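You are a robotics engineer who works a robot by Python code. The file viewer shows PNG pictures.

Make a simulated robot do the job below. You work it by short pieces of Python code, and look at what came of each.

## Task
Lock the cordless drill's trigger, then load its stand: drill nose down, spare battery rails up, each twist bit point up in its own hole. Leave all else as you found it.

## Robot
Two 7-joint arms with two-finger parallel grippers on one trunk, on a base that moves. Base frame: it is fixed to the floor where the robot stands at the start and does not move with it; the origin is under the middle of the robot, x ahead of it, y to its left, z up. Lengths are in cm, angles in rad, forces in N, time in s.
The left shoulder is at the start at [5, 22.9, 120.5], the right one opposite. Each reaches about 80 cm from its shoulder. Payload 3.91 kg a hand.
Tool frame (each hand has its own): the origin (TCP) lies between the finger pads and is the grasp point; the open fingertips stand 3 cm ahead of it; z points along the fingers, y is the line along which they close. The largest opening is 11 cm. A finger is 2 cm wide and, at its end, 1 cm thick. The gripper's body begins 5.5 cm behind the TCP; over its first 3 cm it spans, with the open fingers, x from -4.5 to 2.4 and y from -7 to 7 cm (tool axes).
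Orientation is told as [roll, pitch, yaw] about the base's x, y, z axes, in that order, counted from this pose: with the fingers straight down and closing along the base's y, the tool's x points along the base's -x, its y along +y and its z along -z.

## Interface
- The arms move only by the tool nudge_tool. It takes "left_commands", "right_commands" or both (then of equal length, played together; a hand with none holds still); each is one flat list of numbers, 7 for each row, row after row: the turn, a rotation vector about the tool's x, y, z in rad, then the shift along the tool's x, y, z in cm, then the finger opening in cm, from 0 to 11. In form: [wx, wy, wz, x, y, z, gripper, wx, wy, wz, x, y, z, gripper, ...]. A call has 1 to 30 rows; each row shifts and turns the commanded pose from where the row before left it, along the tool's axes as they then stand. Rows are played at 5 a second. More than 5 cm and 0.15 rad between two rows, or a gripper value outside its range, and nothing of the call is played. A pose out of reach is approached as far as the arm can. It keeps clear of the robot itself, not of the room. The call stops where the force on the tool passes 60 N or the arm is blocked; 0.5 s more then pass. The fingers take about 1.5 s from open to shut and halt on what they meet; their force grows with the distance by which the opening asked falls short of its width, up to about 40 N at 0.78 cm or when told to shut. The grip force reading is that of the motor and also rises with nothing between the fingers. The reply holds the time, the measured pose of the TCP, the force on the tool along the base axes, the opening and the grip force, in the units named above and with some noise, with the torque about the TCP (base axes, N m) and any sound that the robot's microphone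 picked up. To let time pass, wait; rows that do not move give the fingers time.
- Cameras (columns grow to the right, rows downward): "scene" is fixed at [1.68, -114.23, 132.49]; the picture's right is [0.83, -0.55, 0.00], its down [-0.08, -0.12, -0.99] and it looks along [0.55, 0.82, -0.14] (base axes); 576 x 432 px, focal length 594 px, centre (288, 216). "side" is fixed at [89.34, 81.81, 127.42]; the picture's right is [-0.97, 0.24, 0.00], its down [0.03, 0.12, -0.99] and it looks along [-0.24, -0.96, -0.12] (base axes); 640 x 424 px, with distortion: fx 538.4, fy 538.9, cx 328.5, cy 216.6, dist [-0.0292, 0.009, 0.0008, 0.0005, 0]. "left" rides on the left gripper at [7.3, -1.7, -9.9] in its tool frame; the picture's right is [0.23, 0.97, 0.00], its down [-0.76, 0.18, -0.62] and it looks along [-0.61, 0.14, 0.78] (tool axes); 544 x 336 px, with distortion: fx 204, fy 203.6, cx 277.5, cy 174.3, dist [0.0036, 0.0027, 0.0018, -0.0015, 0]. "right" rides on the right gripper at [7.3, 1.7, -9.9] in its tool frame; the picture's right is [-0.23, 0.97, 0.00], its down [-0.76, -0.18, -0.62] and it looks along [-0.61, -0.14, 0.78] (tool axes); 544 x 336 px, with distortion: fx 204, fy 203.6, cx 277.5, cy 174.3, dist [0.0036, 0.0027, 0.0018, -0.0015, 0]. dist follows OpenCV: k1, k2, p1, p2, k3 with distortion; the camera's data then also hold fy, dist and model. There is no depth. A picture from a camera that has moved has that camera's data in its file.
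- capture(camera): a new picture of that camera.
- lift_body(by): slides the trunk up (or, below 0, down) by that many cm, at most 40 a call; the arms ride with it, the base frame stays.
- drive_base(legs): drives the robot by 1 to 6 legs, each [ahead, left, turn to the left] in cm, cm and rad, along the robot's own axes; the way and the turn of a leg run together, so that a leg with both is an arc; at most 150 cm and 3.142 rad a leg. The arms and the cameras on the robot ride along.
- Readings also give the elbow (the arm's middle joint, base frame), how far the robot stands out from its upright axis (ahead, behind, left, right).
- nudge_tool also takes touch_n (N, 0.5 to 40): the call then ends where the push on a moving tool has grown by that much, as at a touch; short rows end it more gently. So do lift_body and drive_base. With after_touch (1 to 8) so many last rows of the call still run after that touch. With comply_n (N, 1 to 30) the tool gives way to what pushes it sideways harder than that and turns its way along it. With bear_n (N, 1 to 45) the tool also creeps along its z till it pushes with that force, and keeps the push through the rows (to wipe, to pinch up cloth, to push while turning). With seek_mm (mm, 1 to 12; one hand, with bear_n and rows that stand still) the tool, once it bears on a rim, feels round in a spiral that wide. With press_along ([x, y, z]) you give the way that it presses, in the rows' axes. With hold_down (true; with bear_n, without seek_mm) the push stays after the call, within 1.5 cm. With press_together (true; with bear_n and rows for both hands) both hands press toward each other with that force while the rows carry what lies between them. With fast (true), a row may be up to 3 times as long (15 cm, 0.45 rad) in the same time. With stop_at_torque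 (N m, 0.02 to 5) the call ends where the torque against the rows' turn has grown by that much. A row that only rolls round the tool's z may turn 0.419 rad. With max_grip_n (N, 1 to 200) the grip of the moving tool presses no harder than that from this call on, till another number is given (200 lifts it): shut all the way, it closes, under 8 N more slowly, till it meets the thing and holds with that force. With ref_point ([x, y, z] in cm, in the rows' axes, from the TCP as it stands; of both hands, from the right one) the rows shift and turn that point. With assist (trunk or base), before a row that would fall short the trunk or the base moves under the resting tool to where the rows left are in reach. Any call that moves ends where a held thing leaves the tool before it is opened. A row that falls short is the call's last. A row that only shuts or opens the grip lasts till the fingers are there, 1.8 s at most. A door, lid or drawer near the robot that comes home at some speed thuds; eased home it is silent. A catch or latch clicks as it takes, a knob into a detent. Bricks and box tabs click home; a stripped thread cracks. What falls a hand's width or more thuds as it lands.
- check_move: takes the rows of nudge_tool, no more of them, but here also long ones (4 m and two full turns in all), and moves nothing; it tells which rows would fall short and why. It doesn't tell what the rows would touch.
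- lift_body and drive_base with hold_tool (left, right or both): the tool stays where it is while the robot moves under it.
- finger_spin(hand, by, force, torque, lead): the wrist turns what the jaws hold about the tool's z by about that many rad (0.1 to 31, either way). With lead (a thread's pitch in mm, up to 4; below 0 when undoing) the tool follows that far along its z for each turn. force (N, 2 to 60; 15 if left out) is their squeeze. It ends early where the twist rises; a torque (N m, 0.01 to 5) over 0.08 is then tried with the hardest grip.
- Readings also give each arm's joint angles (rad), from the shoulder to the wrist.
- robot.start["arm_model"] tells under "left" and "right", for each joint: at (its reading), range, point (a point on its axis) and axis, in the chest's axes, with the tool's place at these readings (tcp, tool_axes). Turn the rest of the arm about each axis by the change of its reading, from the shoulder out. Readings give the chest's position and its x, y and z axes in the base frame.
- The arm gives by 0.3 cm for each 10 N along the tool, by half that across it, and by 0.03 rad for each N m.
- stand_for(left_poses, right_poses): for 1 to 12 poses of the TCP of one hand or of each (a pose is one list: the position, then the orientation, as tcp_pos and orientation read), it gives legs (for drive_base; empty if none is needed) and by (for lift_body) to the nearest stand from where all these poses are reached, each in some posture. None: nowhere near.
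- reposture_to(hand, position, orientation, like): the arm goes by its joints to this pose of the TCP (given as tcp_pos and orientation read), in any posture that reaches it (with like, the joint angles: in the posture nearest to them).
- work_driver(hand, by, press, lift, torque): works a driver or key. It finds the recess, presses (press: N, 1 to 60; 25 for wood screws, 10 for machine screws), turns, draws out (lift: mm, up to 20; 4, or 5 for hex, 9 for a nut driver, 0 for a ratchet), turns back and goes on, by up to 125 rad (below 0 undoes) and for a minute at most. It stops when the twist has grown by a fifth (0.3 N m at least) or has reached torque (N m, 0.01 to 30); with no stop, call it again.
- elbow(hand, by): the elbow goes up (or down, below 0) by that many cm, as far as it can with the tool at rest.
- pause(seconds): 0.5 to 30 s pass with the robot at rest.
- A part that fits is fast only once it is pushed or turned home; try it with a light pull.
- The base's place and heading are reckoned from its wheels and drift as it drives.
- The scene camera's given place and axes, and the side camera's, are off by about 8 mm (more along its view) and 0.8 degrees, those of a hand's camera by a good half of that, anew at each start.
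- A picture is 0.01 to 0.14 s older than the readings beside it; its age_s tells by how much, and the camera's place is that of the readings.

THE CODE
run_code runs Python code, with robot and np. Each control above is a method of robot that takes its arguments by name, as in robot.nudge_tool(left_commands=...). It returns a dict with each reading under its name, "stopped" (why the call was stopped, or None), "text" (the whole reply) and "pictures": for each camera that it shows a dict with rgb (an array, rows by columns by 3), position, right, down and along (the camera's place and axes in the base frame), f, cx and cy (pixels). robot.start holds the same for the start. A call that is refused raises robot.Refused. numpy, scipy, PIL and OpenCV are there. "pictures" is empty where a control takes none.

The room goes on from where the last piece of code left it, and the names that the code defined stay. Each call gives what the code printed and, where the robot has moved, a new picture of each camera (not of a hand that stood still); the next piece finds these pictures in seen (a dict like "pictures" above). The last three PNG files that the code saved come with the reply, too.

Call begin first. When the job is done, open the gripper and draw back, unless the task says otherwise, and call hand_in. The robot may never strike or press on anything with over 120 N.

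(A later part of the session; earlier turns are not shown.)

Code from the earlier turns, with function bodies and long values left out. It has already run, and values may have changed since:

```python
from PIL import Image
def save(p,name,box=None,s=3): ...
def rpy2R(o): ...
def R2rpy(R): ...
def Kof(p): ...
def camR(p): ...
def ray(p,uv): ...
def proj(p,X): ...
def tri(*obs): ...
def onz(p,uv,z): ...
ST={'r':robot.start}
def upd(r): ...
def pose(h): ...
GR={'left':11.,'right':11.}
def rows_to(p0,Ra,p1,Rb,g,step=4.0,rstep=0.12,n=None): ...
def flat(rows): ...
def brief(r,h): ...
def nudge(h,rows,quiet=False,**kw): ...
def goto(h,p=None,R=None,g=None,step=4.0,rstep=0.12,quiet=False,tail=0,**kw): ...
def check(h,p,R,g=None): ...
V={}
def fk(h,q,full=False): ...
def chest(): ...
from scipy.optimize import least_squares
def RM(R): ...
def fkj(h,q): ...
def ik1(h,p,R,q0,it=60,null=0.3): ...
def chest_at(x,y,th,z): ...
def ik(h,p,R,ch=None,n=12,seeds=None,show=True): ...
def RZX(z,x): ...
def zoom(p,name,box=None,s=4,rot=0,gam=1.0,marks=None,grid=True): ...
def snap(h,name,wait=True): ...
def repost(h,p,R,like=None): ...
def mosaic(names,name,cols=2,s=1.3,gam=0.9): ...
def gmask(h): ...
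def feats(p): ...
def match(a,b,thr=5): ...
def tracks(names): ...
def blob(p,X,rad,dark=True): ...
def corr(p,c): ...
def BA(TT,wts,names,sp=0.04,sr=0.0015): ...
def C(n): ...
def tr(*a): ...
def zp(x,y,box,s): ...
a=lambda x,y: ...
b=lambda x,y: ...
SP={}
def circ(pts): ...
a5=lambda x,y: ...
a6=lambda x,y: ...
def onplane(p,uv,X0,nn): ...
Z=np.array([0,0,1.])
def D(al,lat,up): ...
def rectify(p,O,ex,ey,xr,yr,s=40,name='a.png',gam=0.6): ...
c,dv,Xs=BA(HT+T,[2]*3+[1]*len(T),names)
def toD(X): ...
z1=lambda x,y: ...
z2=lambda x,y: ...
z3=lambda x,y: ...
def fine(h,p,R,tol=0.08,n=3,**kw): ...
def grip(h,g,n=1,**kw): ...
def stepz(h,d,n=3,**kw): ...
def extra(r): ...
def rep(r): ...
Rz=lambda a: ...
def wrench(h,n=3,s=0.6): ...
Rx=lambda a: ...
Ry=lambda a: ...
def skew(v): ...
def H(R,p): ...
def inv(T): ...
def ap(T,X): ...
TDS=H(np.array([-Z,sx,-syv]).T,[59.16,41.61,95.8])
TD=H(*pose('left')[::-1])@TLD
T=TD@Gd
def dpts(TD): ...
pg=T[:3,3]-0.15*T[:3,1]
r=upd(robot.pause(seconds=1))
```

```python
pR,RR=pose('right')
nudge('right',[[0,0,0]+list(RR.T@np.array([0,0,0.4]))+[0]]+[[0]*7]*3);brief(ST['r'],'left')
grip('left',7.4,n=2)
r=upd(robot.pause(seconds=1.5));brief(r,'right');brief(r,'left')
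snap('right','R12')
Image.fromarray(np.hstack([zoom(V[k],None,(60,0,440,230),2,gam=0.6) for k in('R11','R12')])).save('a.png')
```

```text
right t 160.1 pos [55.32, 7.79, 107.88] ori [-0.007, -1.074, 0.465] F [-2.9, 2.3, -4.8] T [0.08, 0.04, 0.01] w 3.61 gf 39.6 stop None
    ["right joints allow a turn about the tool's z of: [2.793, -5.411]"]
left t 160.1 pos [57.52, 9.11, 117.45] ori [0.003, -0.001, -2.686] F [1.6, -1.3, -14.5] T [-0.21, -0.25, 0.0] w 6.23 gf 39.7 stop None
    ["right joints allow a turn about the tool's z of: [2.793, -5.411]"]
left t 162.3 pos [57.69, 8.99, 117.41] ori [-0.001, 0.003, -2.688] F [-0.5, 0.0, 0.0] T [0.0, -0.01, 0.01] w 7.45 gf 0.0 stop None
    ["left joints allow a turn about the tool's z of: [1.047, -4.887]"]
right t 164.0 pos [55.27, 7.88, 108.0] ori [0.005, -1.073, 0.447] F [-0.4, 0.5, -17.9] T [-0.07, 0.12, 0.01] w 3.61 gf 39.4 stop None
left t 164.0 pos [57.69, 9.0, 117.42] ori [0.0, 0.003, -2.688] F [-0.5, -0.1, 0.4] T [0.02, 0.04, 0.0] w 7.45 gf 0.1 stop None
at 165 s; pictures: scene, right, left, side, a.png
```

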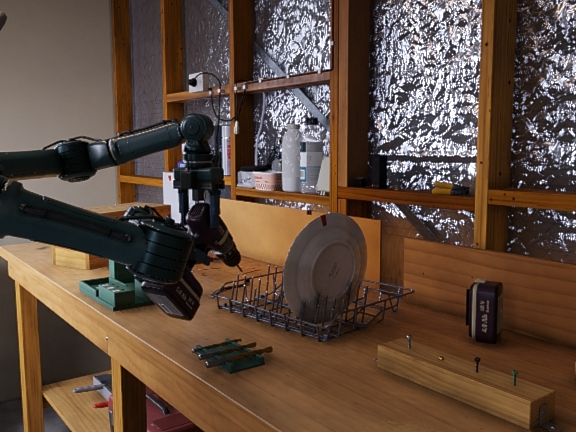

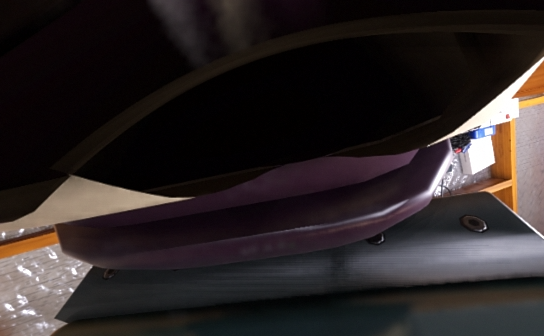

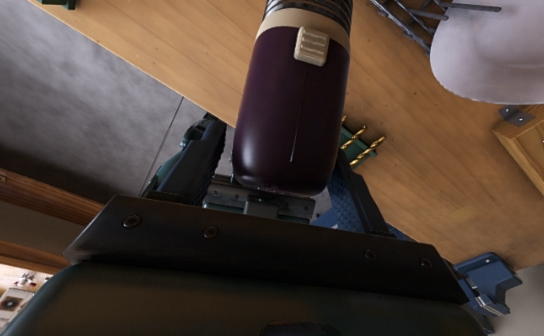

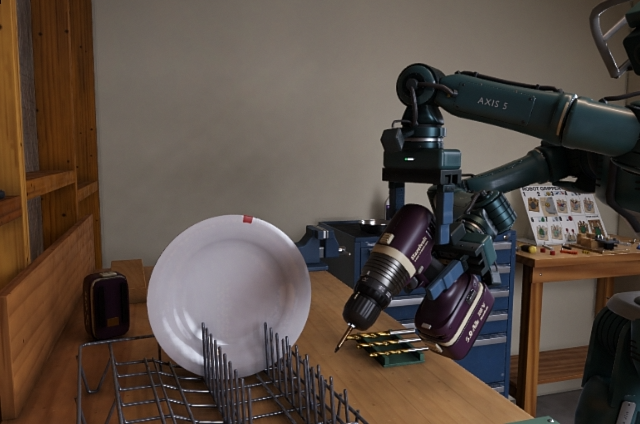

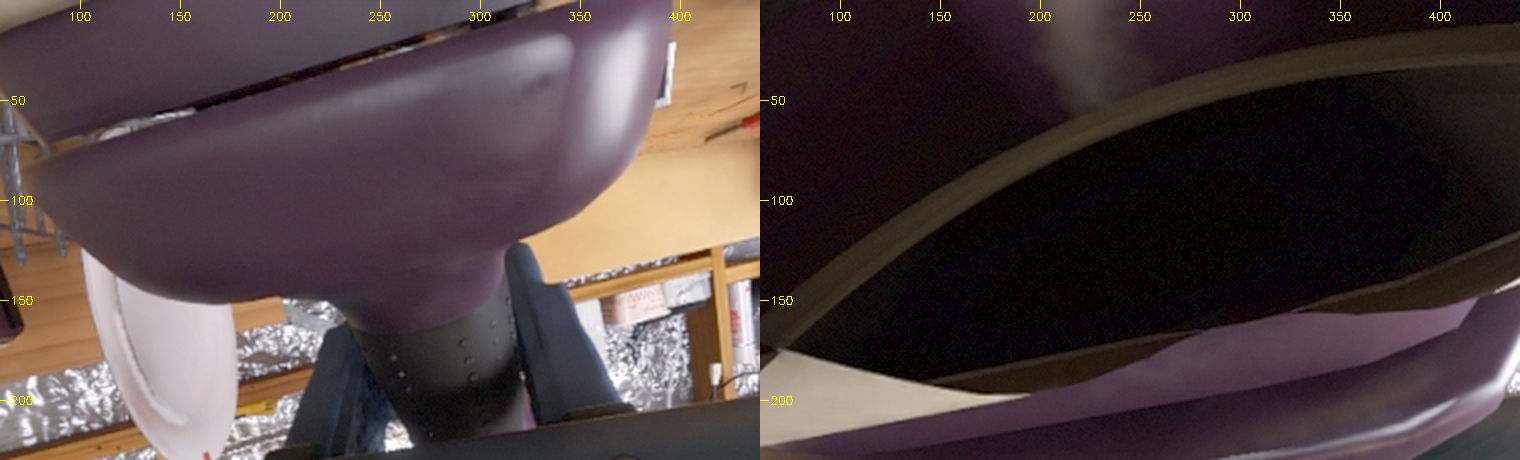

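```python
grip('left',10)
def shift_rows(h,d,n):
    p,R=pose(h);return [[0,0,0]+list(R.T@np.array(d,float)/n)+[GR[h]]]*n
r=upd(robot.nudge_tool(left_commands=flat(shift_rows('left',[-2,0,8],8)),right_commands=flat(shift_rows('right',[-2,0,5],8))));brief(r,'left');brief(r,'right')
goto('left',pose('left')[0]+[-1,1,3],quiet=True)
check('left',[52,30,124],[0,-0.4,-1.6])
```

```text
left t 165.4 pos [57.71, 8.99, 117.42] ori [-0.001, 0.001, -2.688] F [0.2, -0.1, -0.2] T [-0.02, 0.0, 0.01] w 10.04 gf 0.1 stop None
    ["left joints allow a turn about the tool's z of: [1.047, -4.887]"]
left t 167.9 pos [55.52, 8.9, 124.96] ori [-0.001, 0.001, -2.688] F [0.0, 0.2, 0.5] T [0.01, 0.01, 0.02] w 10.04 gf 0.1 stop None
    ["left joints allow a turn about the tool's z of: [1.047, -4.887]", "right joints allow a turn about the tool's z of: [2.793, -5.585]"]
right t 167.9 pos [53.19, 7.88, 112.82] ori [-0.003, -1.076, 0.456] F [0.0, -0.5, -19.2] T [-0.05, 0.09, -0.03] w 3.61 gf 40.0 stop None
    ["left joints allow a turn about the tool's z of: [1.047, -4.887]", "right joints allow a turn about the tool's z of: [2.793, -5.585]"]
every row is in reach
at 169 s; pictures: scene, right, left, side
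```

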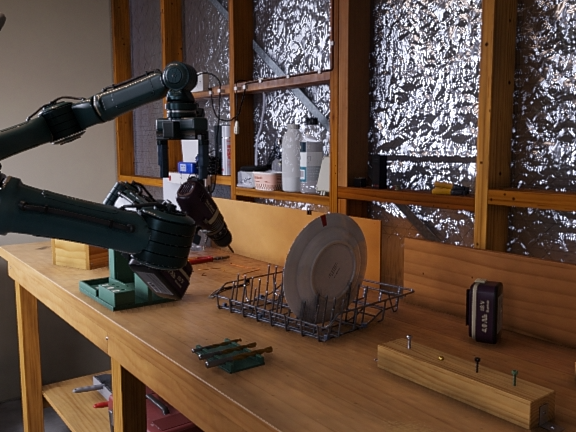

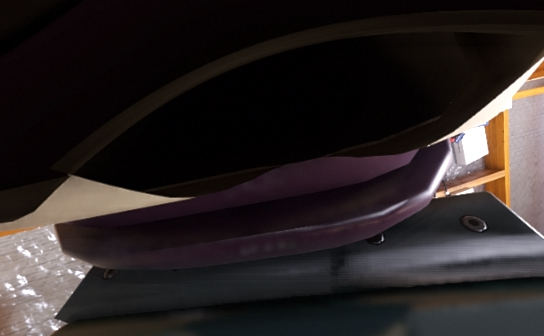

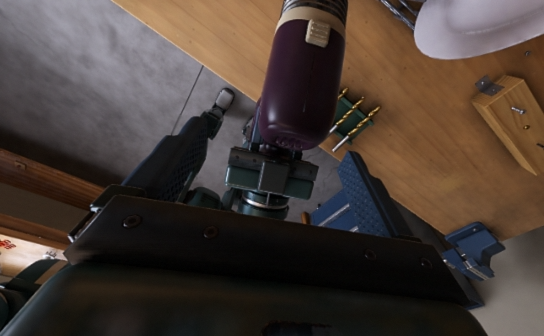

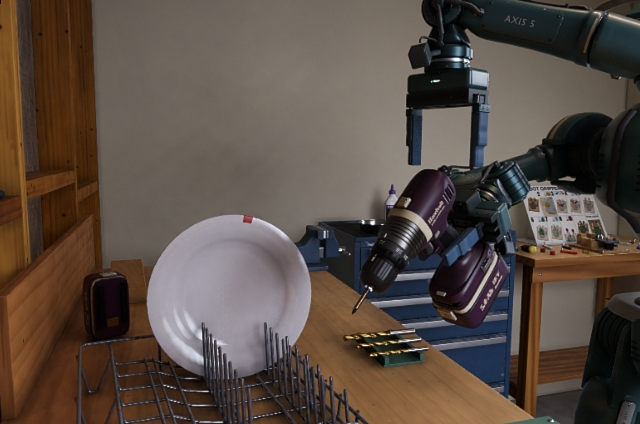

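```python
goto('left',[50,26,128],[0,0,-2.0],quiet=True,g=11)
goto('left',[46,32,122],[0,-0.6,-1.2],quiet=True)
goto('left',[47,28,115],[0,-1.0,-1.1]);snap('left','L9')
pR,RR=pose('right');hx=np.array([RR[0,2],RR[1,2],0]);hx/=np.linalg.norm(hx)
rectify(C('L9'),pR,hx,Z,(-14,22),(-16,14),32,'a.png');
```

```text
left t 174.0 pos [47.18, 27.99, 115.0] ori [0.006, -0.998, -1.1] F [0.5, -0.4, -0.9] T [0.0, 0.01, 0.02] w 10.97 gf 0.0 stop None
    ["left joints allow a turn about the tool's z of: [1.92, -4.014]"]
at 175 s; pictures: scene, left, side, a.png
```

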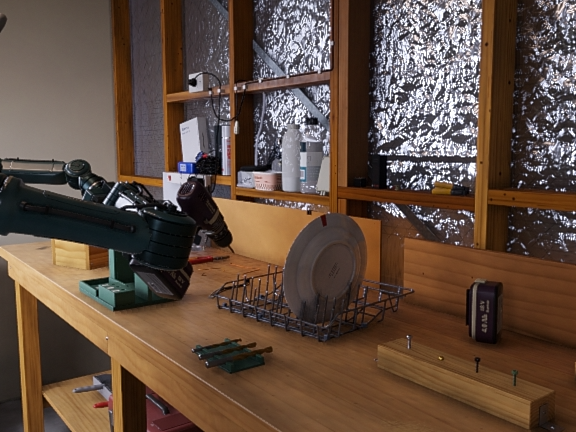

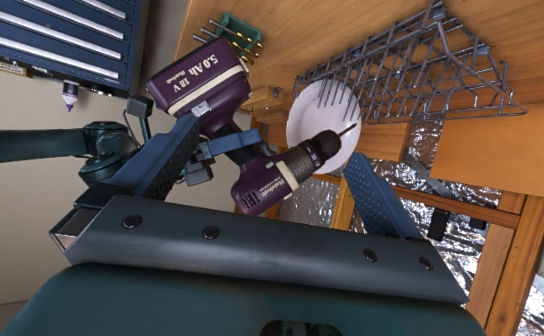

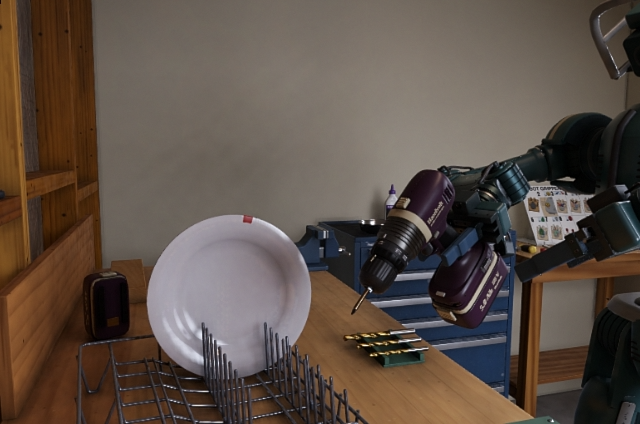

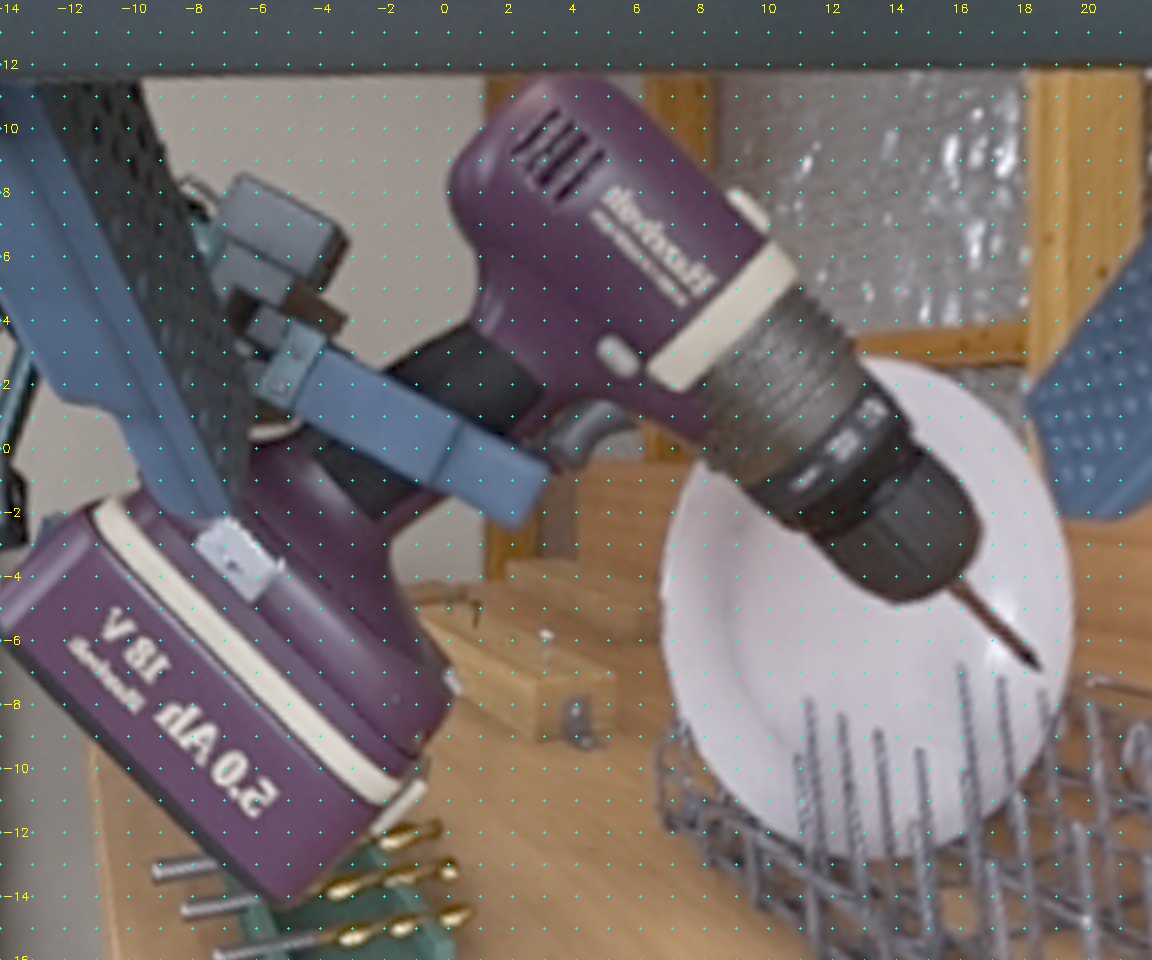

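```python
th=np.radians(46);ly=np.cross(Z,hx)
TD=H(np.array([np.cos(th)*hx-np.sin(th)*Z,ly,np.sin(th)*hx+np.cos(th)*Z]).T,pR+15.7*hx-4.15*Z)
G=inv(TD)@H(RR,pR);print(G)
T=TDS@inv(inv(G));print(T[:3,3],R2rpy(T[:3,:3]))
q=ST['r']['right_joint angles'];print(q)
for bb in((0,55,0),(0,62,0),(5,58,0)):
    for dz in(0,12):
        print(bb,dz);ik('right',T[:3,3]+[0,0,dz],T[:3,:3],ch=chest_at(*bb,128),seeds=[[1.5,0.2,-1.4,1.1,1.4,-1.6,2.3],[1.2,0.4,-1.0,1.1,1.4,-1.6,2.3]])
for y in(0.45,-0.3,-0.9,-1.52):
    print(y);ik('right',[50,-5,122],[0,-0.31,y],ch=chest_at(0,0,0,128),seeds=[q,[1.5,0.2,-1.4,1.1,1.4,-1.6,2.3]])
```

```text
[[  0.3    0.     0.95 -13.89]
 [ -0.     1.    -0.     0.  ]
 [ -0.95  -0.     0.3   -8.41]
 [  0.     0.     0.     1.  ]]
[ 58.71  50.01 109.69] [-0.   -0.31 -1.51]
[1.285, 0.265, -1.433, 1.815, 0.342, -1.196, 1.199]
(0, 55, 0) 0
  q [ 1.61 -0.06 -1.69  0.73  1.46 -1.73  2.29] m 0.28 elbow [ 36.  36. 129.] wrist [ 58.  56. 128.]
(0, 55, 0) 12
  q [ 1.84 -0.13 -1.73  0.58  1.62 -1.87  2.17] m 0.14 elbow [ 35.  38. 136.] wrist [ 58.  56. 140.]
(0, 62, 0) 0
  q [ 1.65  0.16 -1.75  0.96  1.5  -1.69  2.3 ] m 0.32 elbow [ 36.  36. 130.] wrist [ 58.  56. 128.]
(0, 62, 0) 12
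  q [ 1.89  0.11 -1.82  0.85  1.7  -1.81  2.19] m 0.20 elbow [ 35.  38. 137.] wrist [ 58.  56. 140.]
(5, 58, 0) 0
  q [ 1.72  0.17 -1.83  1.2   1.61 -1.66  2.52] m 0.34 elbow [ 41.  32. 132.] wrist [ 58.  56. 128.]
(5, 58, 0) 12
  q [ 1.98  0.13 -1.88  1.11  1.85 -1.77  2.41] m 0.24 elbow [ 39.  33. 140.] wrist [ 58.  56. 140.]
0.45
  q [ 1.86  0.45 -1.57  1.65  1.63 -1.45  0.76] m 0.55 elbow [ 33. -35. 136.] wrist [ 45.  -8. 140.]
-0.3
  q [ 1.98  0.33 -1.71  1.58  1.64 -1.55  1.53] m 0.46 elbow [ 33. -31. 140.] wrist [ 44.  -3. 140.]
-0.9
  q [ 2.03  0.2  -1.81  1.43  1.76 -1.65  2.06] m 0.36 elbow [ 33. -27. 141.] wrist [ 46.  -0. 140.]
-1.52
  q [ 2.05  0.1  -1.91  1.24  1.94 -1.74  2.54] m 0.27 elbow [ 33. -24. 142.] wrist [ 50.   1. 140.]
at 175 s; pictures: none, as the robot has not moved
```

```python
goto('left',[38,38,120],[0,-0.7,-0.6],quiet=True)
r=upd(robot.lift_body(by=1.2))
goto('right',[51,0,118],[0,-0.8,0.45],step=1.5,rstep=0.05)
goto('right',[50,-4,122],[0,-0.31,0.45],step=1.5,rstep=0.05)
goto('right',[50,-5,122],[0,-0.31,-0.6],step=1.5,rstep=0.07)
goto('right',[50,-6,122],[0,-0.31,-1.515],step=1.5,rstep=0.07)
print(wrench('right'),ST['r']['right_joint angles'],ST['r']['stands out'])
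```

```text
right t 180.2 pos [51.14, -0.08, 118.48] ori [-0.002, -0.801, 0.448] F [0.5, 0.4, -18.3] T [0.02, 0.02, 0.0] w 3.61 gf 39.7 stop None
    ["right joints allow a turn about the tool's z of: [2.967, -4.887]"]
right t 182.7 pos [49.91, -3.98, 121.68] ori [0.003, -0.315, 0.456] F [1.5, 0.6, -19.0] T [0.11, -0.28, -0.01] w 3.65 gf 39.7 stop None
    ["right joints allow a turn about the tool's z of: [2.269, -3.665]"]
right t 186.5 pos [50.07, -4.92, 122.0] ori [-0.003, -0.307, -0.601] F [0.3, 0.3, -18.7] T [0.06, 0.07, 0.02] w 3.63 gf 39.8 stop None
    ["right joints allow a turn about the tool's z of: [1.222, -4.712]"]
right t 189.7 pos [49.93, -6.25, 121.98] ori [0.006, -0.309, -1.509] F [-0.1, -1.0, -19.1] T [0.12, -0.03, 0.02] w 3.63 gf 40.0 stop None
    ["right joints allow a turn about the tool's z of: [0.698, -5.585]"]
(array([ -0.83,   0.1 , -18.77]), array([ 0.09, -0.  , -0.02])) [2.0, 0.154, -1.827, 1.288, 1.861, -1.78, 2.569] [55.5, 29.5, 59.3, 32.5]
at 192 s; pictures: scene, right, left, side
```

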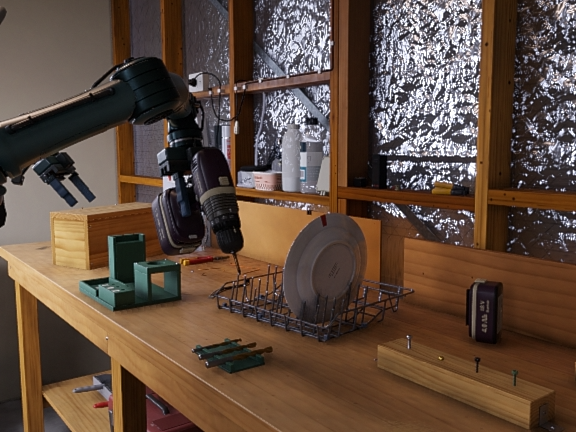

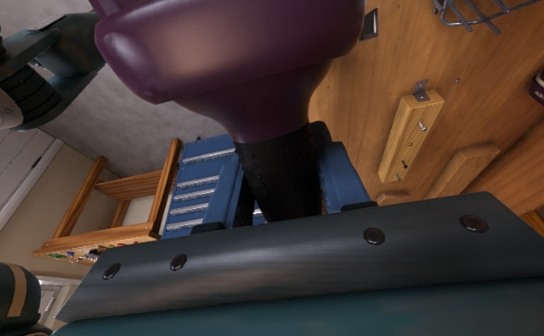

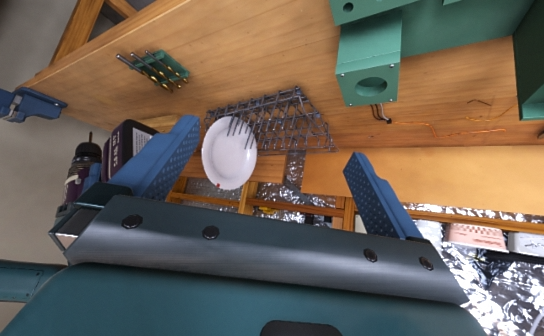

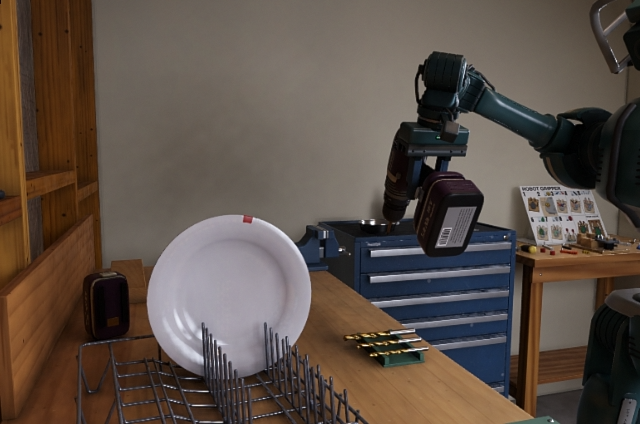

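```python
goto('right',[50,-6,123],step=1.0,quiet=True)
r=upd(robot.drive_base(legs=[[0,60,0]]));print(r['text'])
```

```text
t: 198.8
left_tcp_pos: [37.51, 99.11, 120.93]
left_orientation: [-0.004, -0.697, -0.599]
left_ft_force: [0.0, -0.8, -0.9]
left_torque: [-0.01, -0.02, 0.0]
left_grip_width: 10.97
left_gripper_force: 0.1
left_joint angles: [1.747, 1.798, -1.456, 2.162, 1.862, -1.148, -0.241]
left_elbow: [-0.44, 114.54, 127.41]
right_tcp_pos: [49.85, 55.53, 122.93]
right_orientation: [0.004, -0.306, -1.512]
right_ft_force: [0.2, -0.4, -19.4]
right_torque: [0.12, -0.02, -0.02]
right_grip_width: 3.63
right_gripper_force: 39.7
right_joint angles: [2.011, 0.147, -1.817, 1.272, 1.868, -1.799, 2.562]
right_elbow: [33.22, 35.59, 140.98]
trunk travel left (down, up): [-50.3, 0.0]
robot x, y, heading: [-0.06, 61.13, 0.005]
stands out: [55.5, 29.5, 59.4, 32.2]
chest position: [-0.07, 61.25, 128.23]
chest axes: [[1.0, 0.0042, -0.0016], [-0.0042, 1.0, -0.0005], [0.0016, 0.0005, 1.0]]
at 199 s; pictures: scene, right, left, side
```

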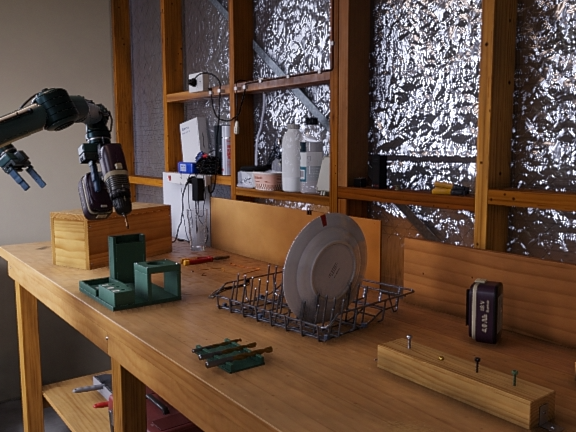

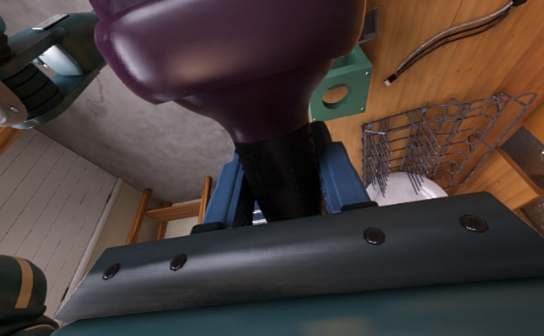

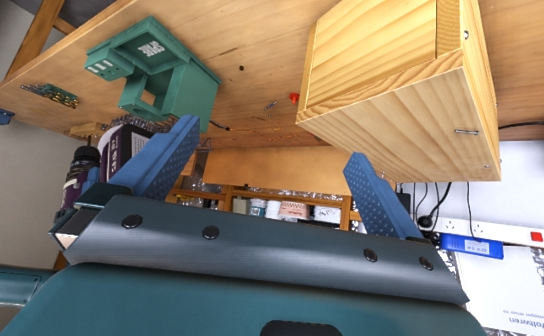

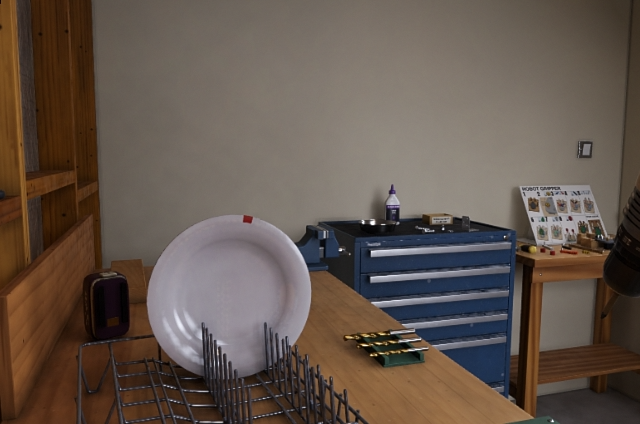

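```python
goto('right',[58.3,52,123],step=1.2)
check('left',[41,58,109],[0,-1.0,-0.4])
goto('left',[40,75,116],[0,-0.8,-0.5],quiet=True)
goto('left',[41,56,109],[0,-0.9,-0.4]);snap('left','M0');print(ST['r']['left_joint angles'],ST['r']['left_elbow'])
HOLES={12:Xs[0].copy(),10:Xs[1].copy(),8:Xs[2].copy()}
zoom(V['M0'],'a.png',(130,0,430,230),4.5,gam=0.7,marks=proj(C('M0'),list(HOLES.values())+[SP[k] for k in SP]));
```

```text
right t 201.7 pos [58.24, 51.86, 122.97] ori [0.004, -0.306, -1.512] F [0.0, 0.3, -19.5] T [0.12, 0.01, 0.03] w 3.63 gf 40.0 stop None
    ["right joints allow a turn about the tool's z of: [0.873, -5.061]"]
left hand would fall short: row 3, 4, 5 (row 3: joint 4 at its end (1 is at the shoulder); short by 4.3 cm and 0.035 rad; another posture of the arm reaches the last pose; with assist the robot looks for a place from which the rows are in reach)
left t 206.0 pos [40.79, 55.86, 109.29] ori [0.004, -0.897, -0.403] F [0.0, 0.1, -0.5] T [0.04, 0.02, 0.0] w 10.97 gf 0.0 stop None
    ["left joints allow a turn about the tool's z of: [3.491, -2.443]"]
[1.393, 0.274, -1.676, 2.162, 0.445, -1.496, 1.546] [34.5, 90.56, 122.66]
at 207 s; pictures: scene, right, left, side, a.png
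```

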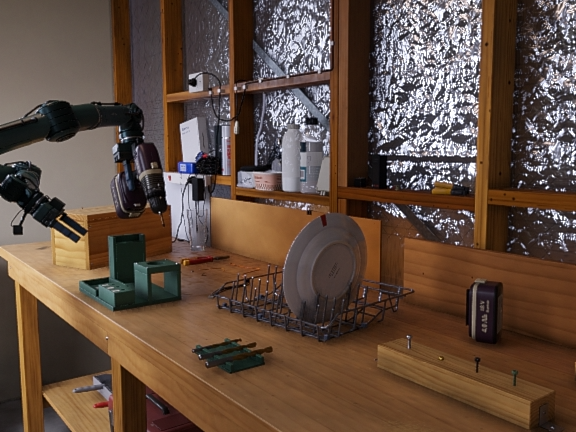

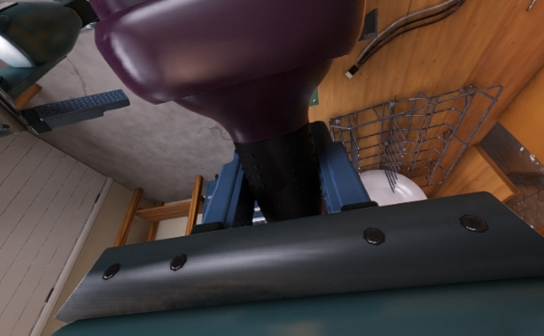

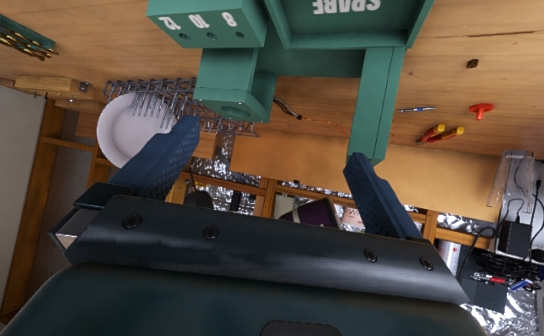

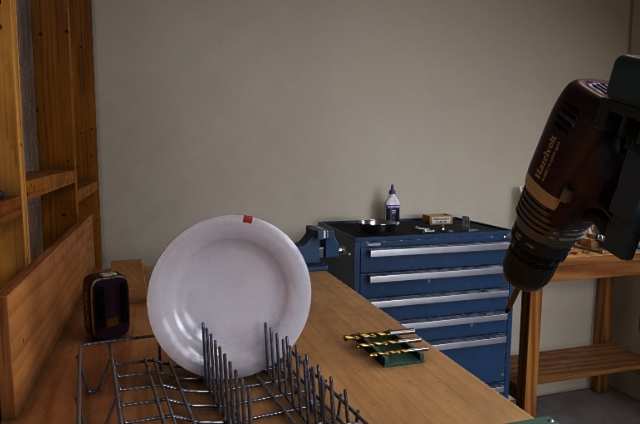

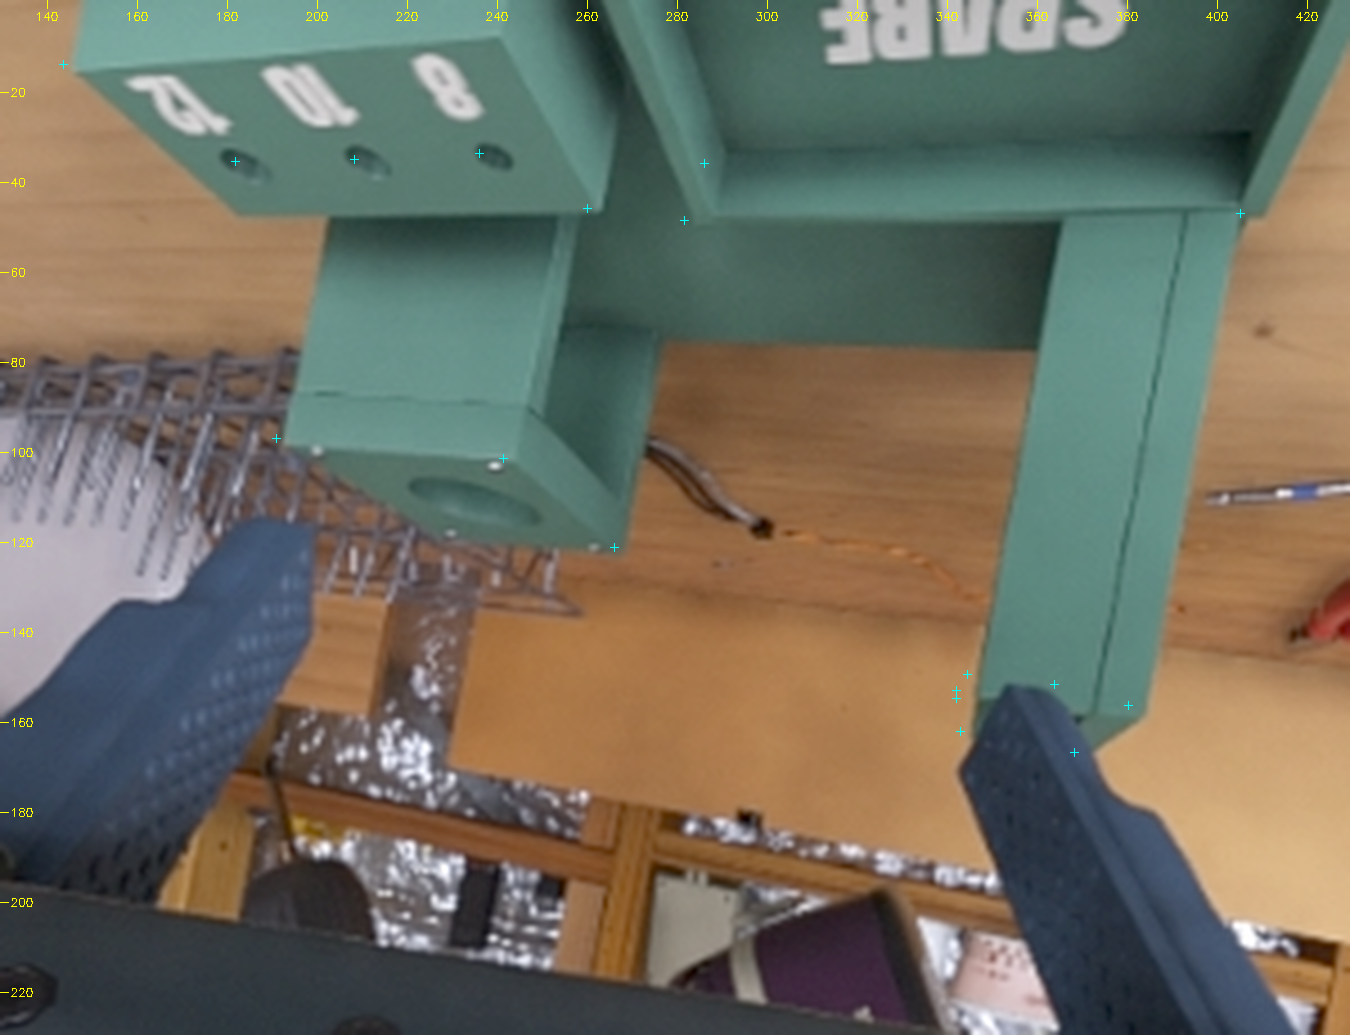

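```python
def locate(obs,x0=(0,0,0,0),ctr=np.array([55,50,0.])):
    # obs: (picture, world point of first survey, uv) -> transform survey->present frame
    def TT(x):R=Rz(x[2]);return H(R,ctr-R@ctr+np.array([x[0],x[1],x[3]]))
    f=lambda x:np.r_[np.concatenate([proj(p,ap(TT(x),X))-np.array(uv) for p,X,uv in obs]),x[3]/0.15]
    s=least_squares(f,x0,loss='soft_l1',f_scale=0.7);print('drift',s.x.round(3).tolist(),'res',s.fun.round(1).tolist());return TT(s.x)
m=lambda x,y:zp(x,y,(130,0),4.5);p=C('M0')
obs=[(p,HOLES[12],m(246,166)),(p,HOLES[10],m(367,162)),(p,HOLES[8],m(494,157)),(p,SP['blkFR'],m(73,70)),(p,SP['blkBL'],m(602,211)),(p,SP['colFR'],m(285,443)),(p,SP['colFL'],m(518,460)),(p,SP['colBL'],m(626,549)),(p,SP['pkBR'],m(703,222)),(p,SP['pkBL'],m(1262,217)),(p,SP['twFL'],m(1146,713)),(p,SP['knot'],m(1263,330))]
W=locate(obs)
goto('left',[42,55,117],[0,-1.15,-0.35]);snap('left','M1')
pR,RR=pose('right');hx=np.cross(RR[:,1],Z);hx/=np.linalg.norm(hx);print(hx)
rectify(C('M1'),pR,hx,Z,(-18,18),(-26,10),30,'a.png');
```

```text
drift [0.019, 0.431, -0.008, 0.101] res [0.3, -0.7, 0.3, -0.1, 0.3, 0.1, 0.6, -1.0, 0.1, 0.4, -0.1, -0.4, -0.6, 0.4, -0.9, 0.3, -1.1, 0.4, -1.0, 1.0, -0.1, -0.1, 59.5, -8.5, 0.7]
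left t 208.0 pos [41.81, 54.95, 116.91] ori [-0.002, -1.154, -0.343] F [-0.6, 0.3, 0.4] T [0.01, 0.0, 0.0] w 10.97 gf 0.1 stop None
    ["left joints allow a turn about the tool's z of: [3.491, -2.443]"]
[ 0.06 -1.    0.  ]
at 208 s; pictures: scene, left, side, a.png
```

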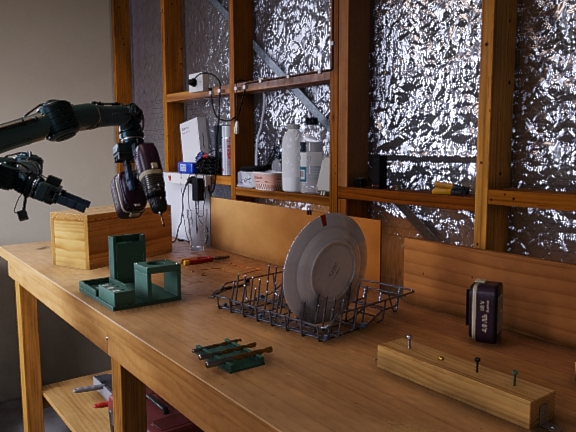

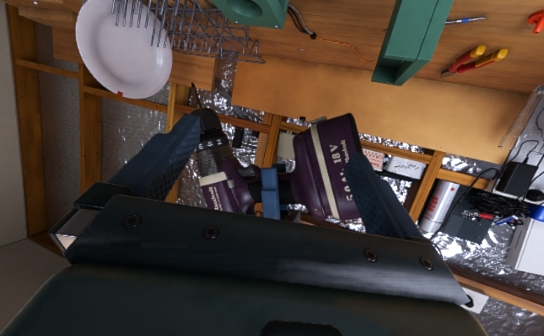

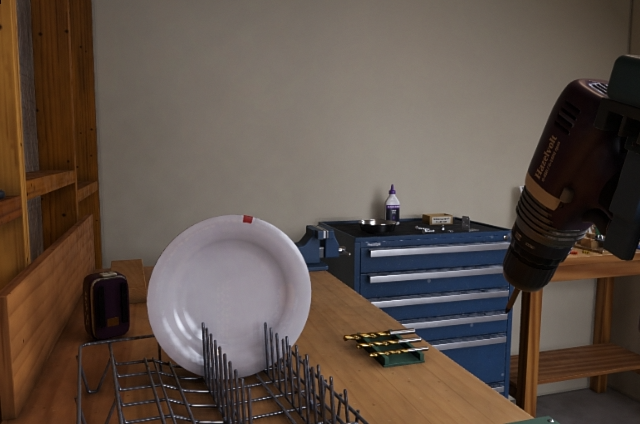

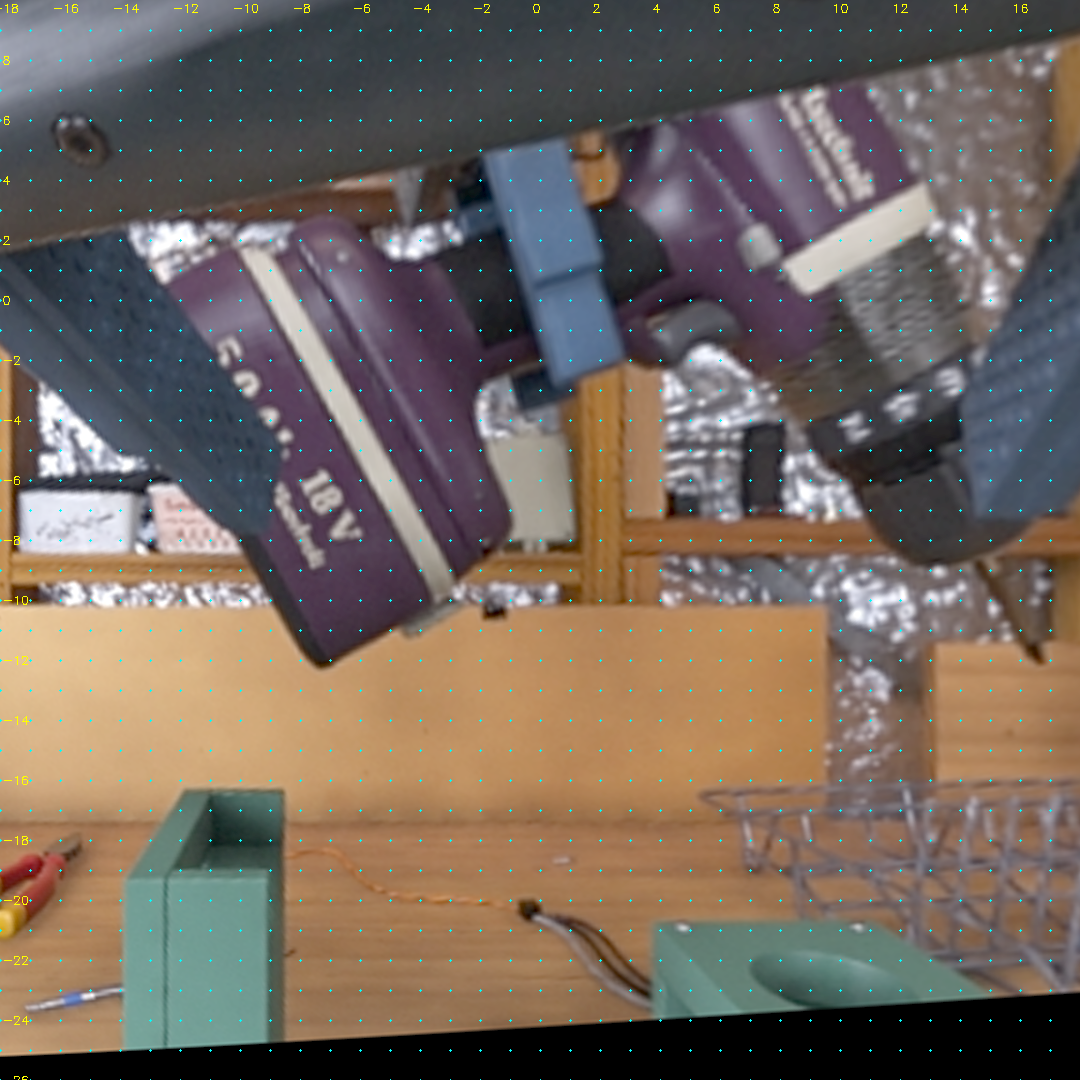

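```python
W=locate(obs[:-1])
print('box',tr('L2',(1146/2.5,380/2.5),'L1',(1212/2.5,447/2.5)))
goto('left',[44,49,116],[0,-1.2,-0.3],quiet=True);snap('left','M2')
goto('left',[45,62,117],[0,-1.2,-0.85],quiet=True);snap('left','M3')
th=np.radians(59.5);TD=H(np.array([np.cos(th)*hx-np.sin(th)*Z,np.cross(Z,hx),np.sin(th)*hx+np.cos(th)*Z]).T,pR+14.65*hx-8.5*Z)
MP=np.array([[4.05,0,0],[0,0,0],[-12.11,-2.78,-2.74],[-8.58,0,-13.32],[-7.9,-3.2,-20.8]])
for k,nm in(('M1','a.png'),('M2','b.png'),('M3','c.png')):zoom(V[k],nm,(170,50,410,230),5,gam=0.55,marks=proj(C(k),ap(TD,MP)))
```

```text
drift [-0.052, 0.463, 0.002, 0.114] res [0.4, -0.4, 0.1, 0.0, -0.1, -0.1, 0.6, -0.4, -0.2, 0.2, 0.3, -0.2, -0.5, 0.5, -0.4, 0.4, -1.1, 0.1, -0.1, -0.2, 0.5, -0.2, 0.8]
[53.69 91.56 91.22] [[-0.1, 0.1], [0.1, -0.1]]
box [53.69 91.56 91.22]
at 213 s; pictures: scene, left, side, a.png, b.png, c.png
```

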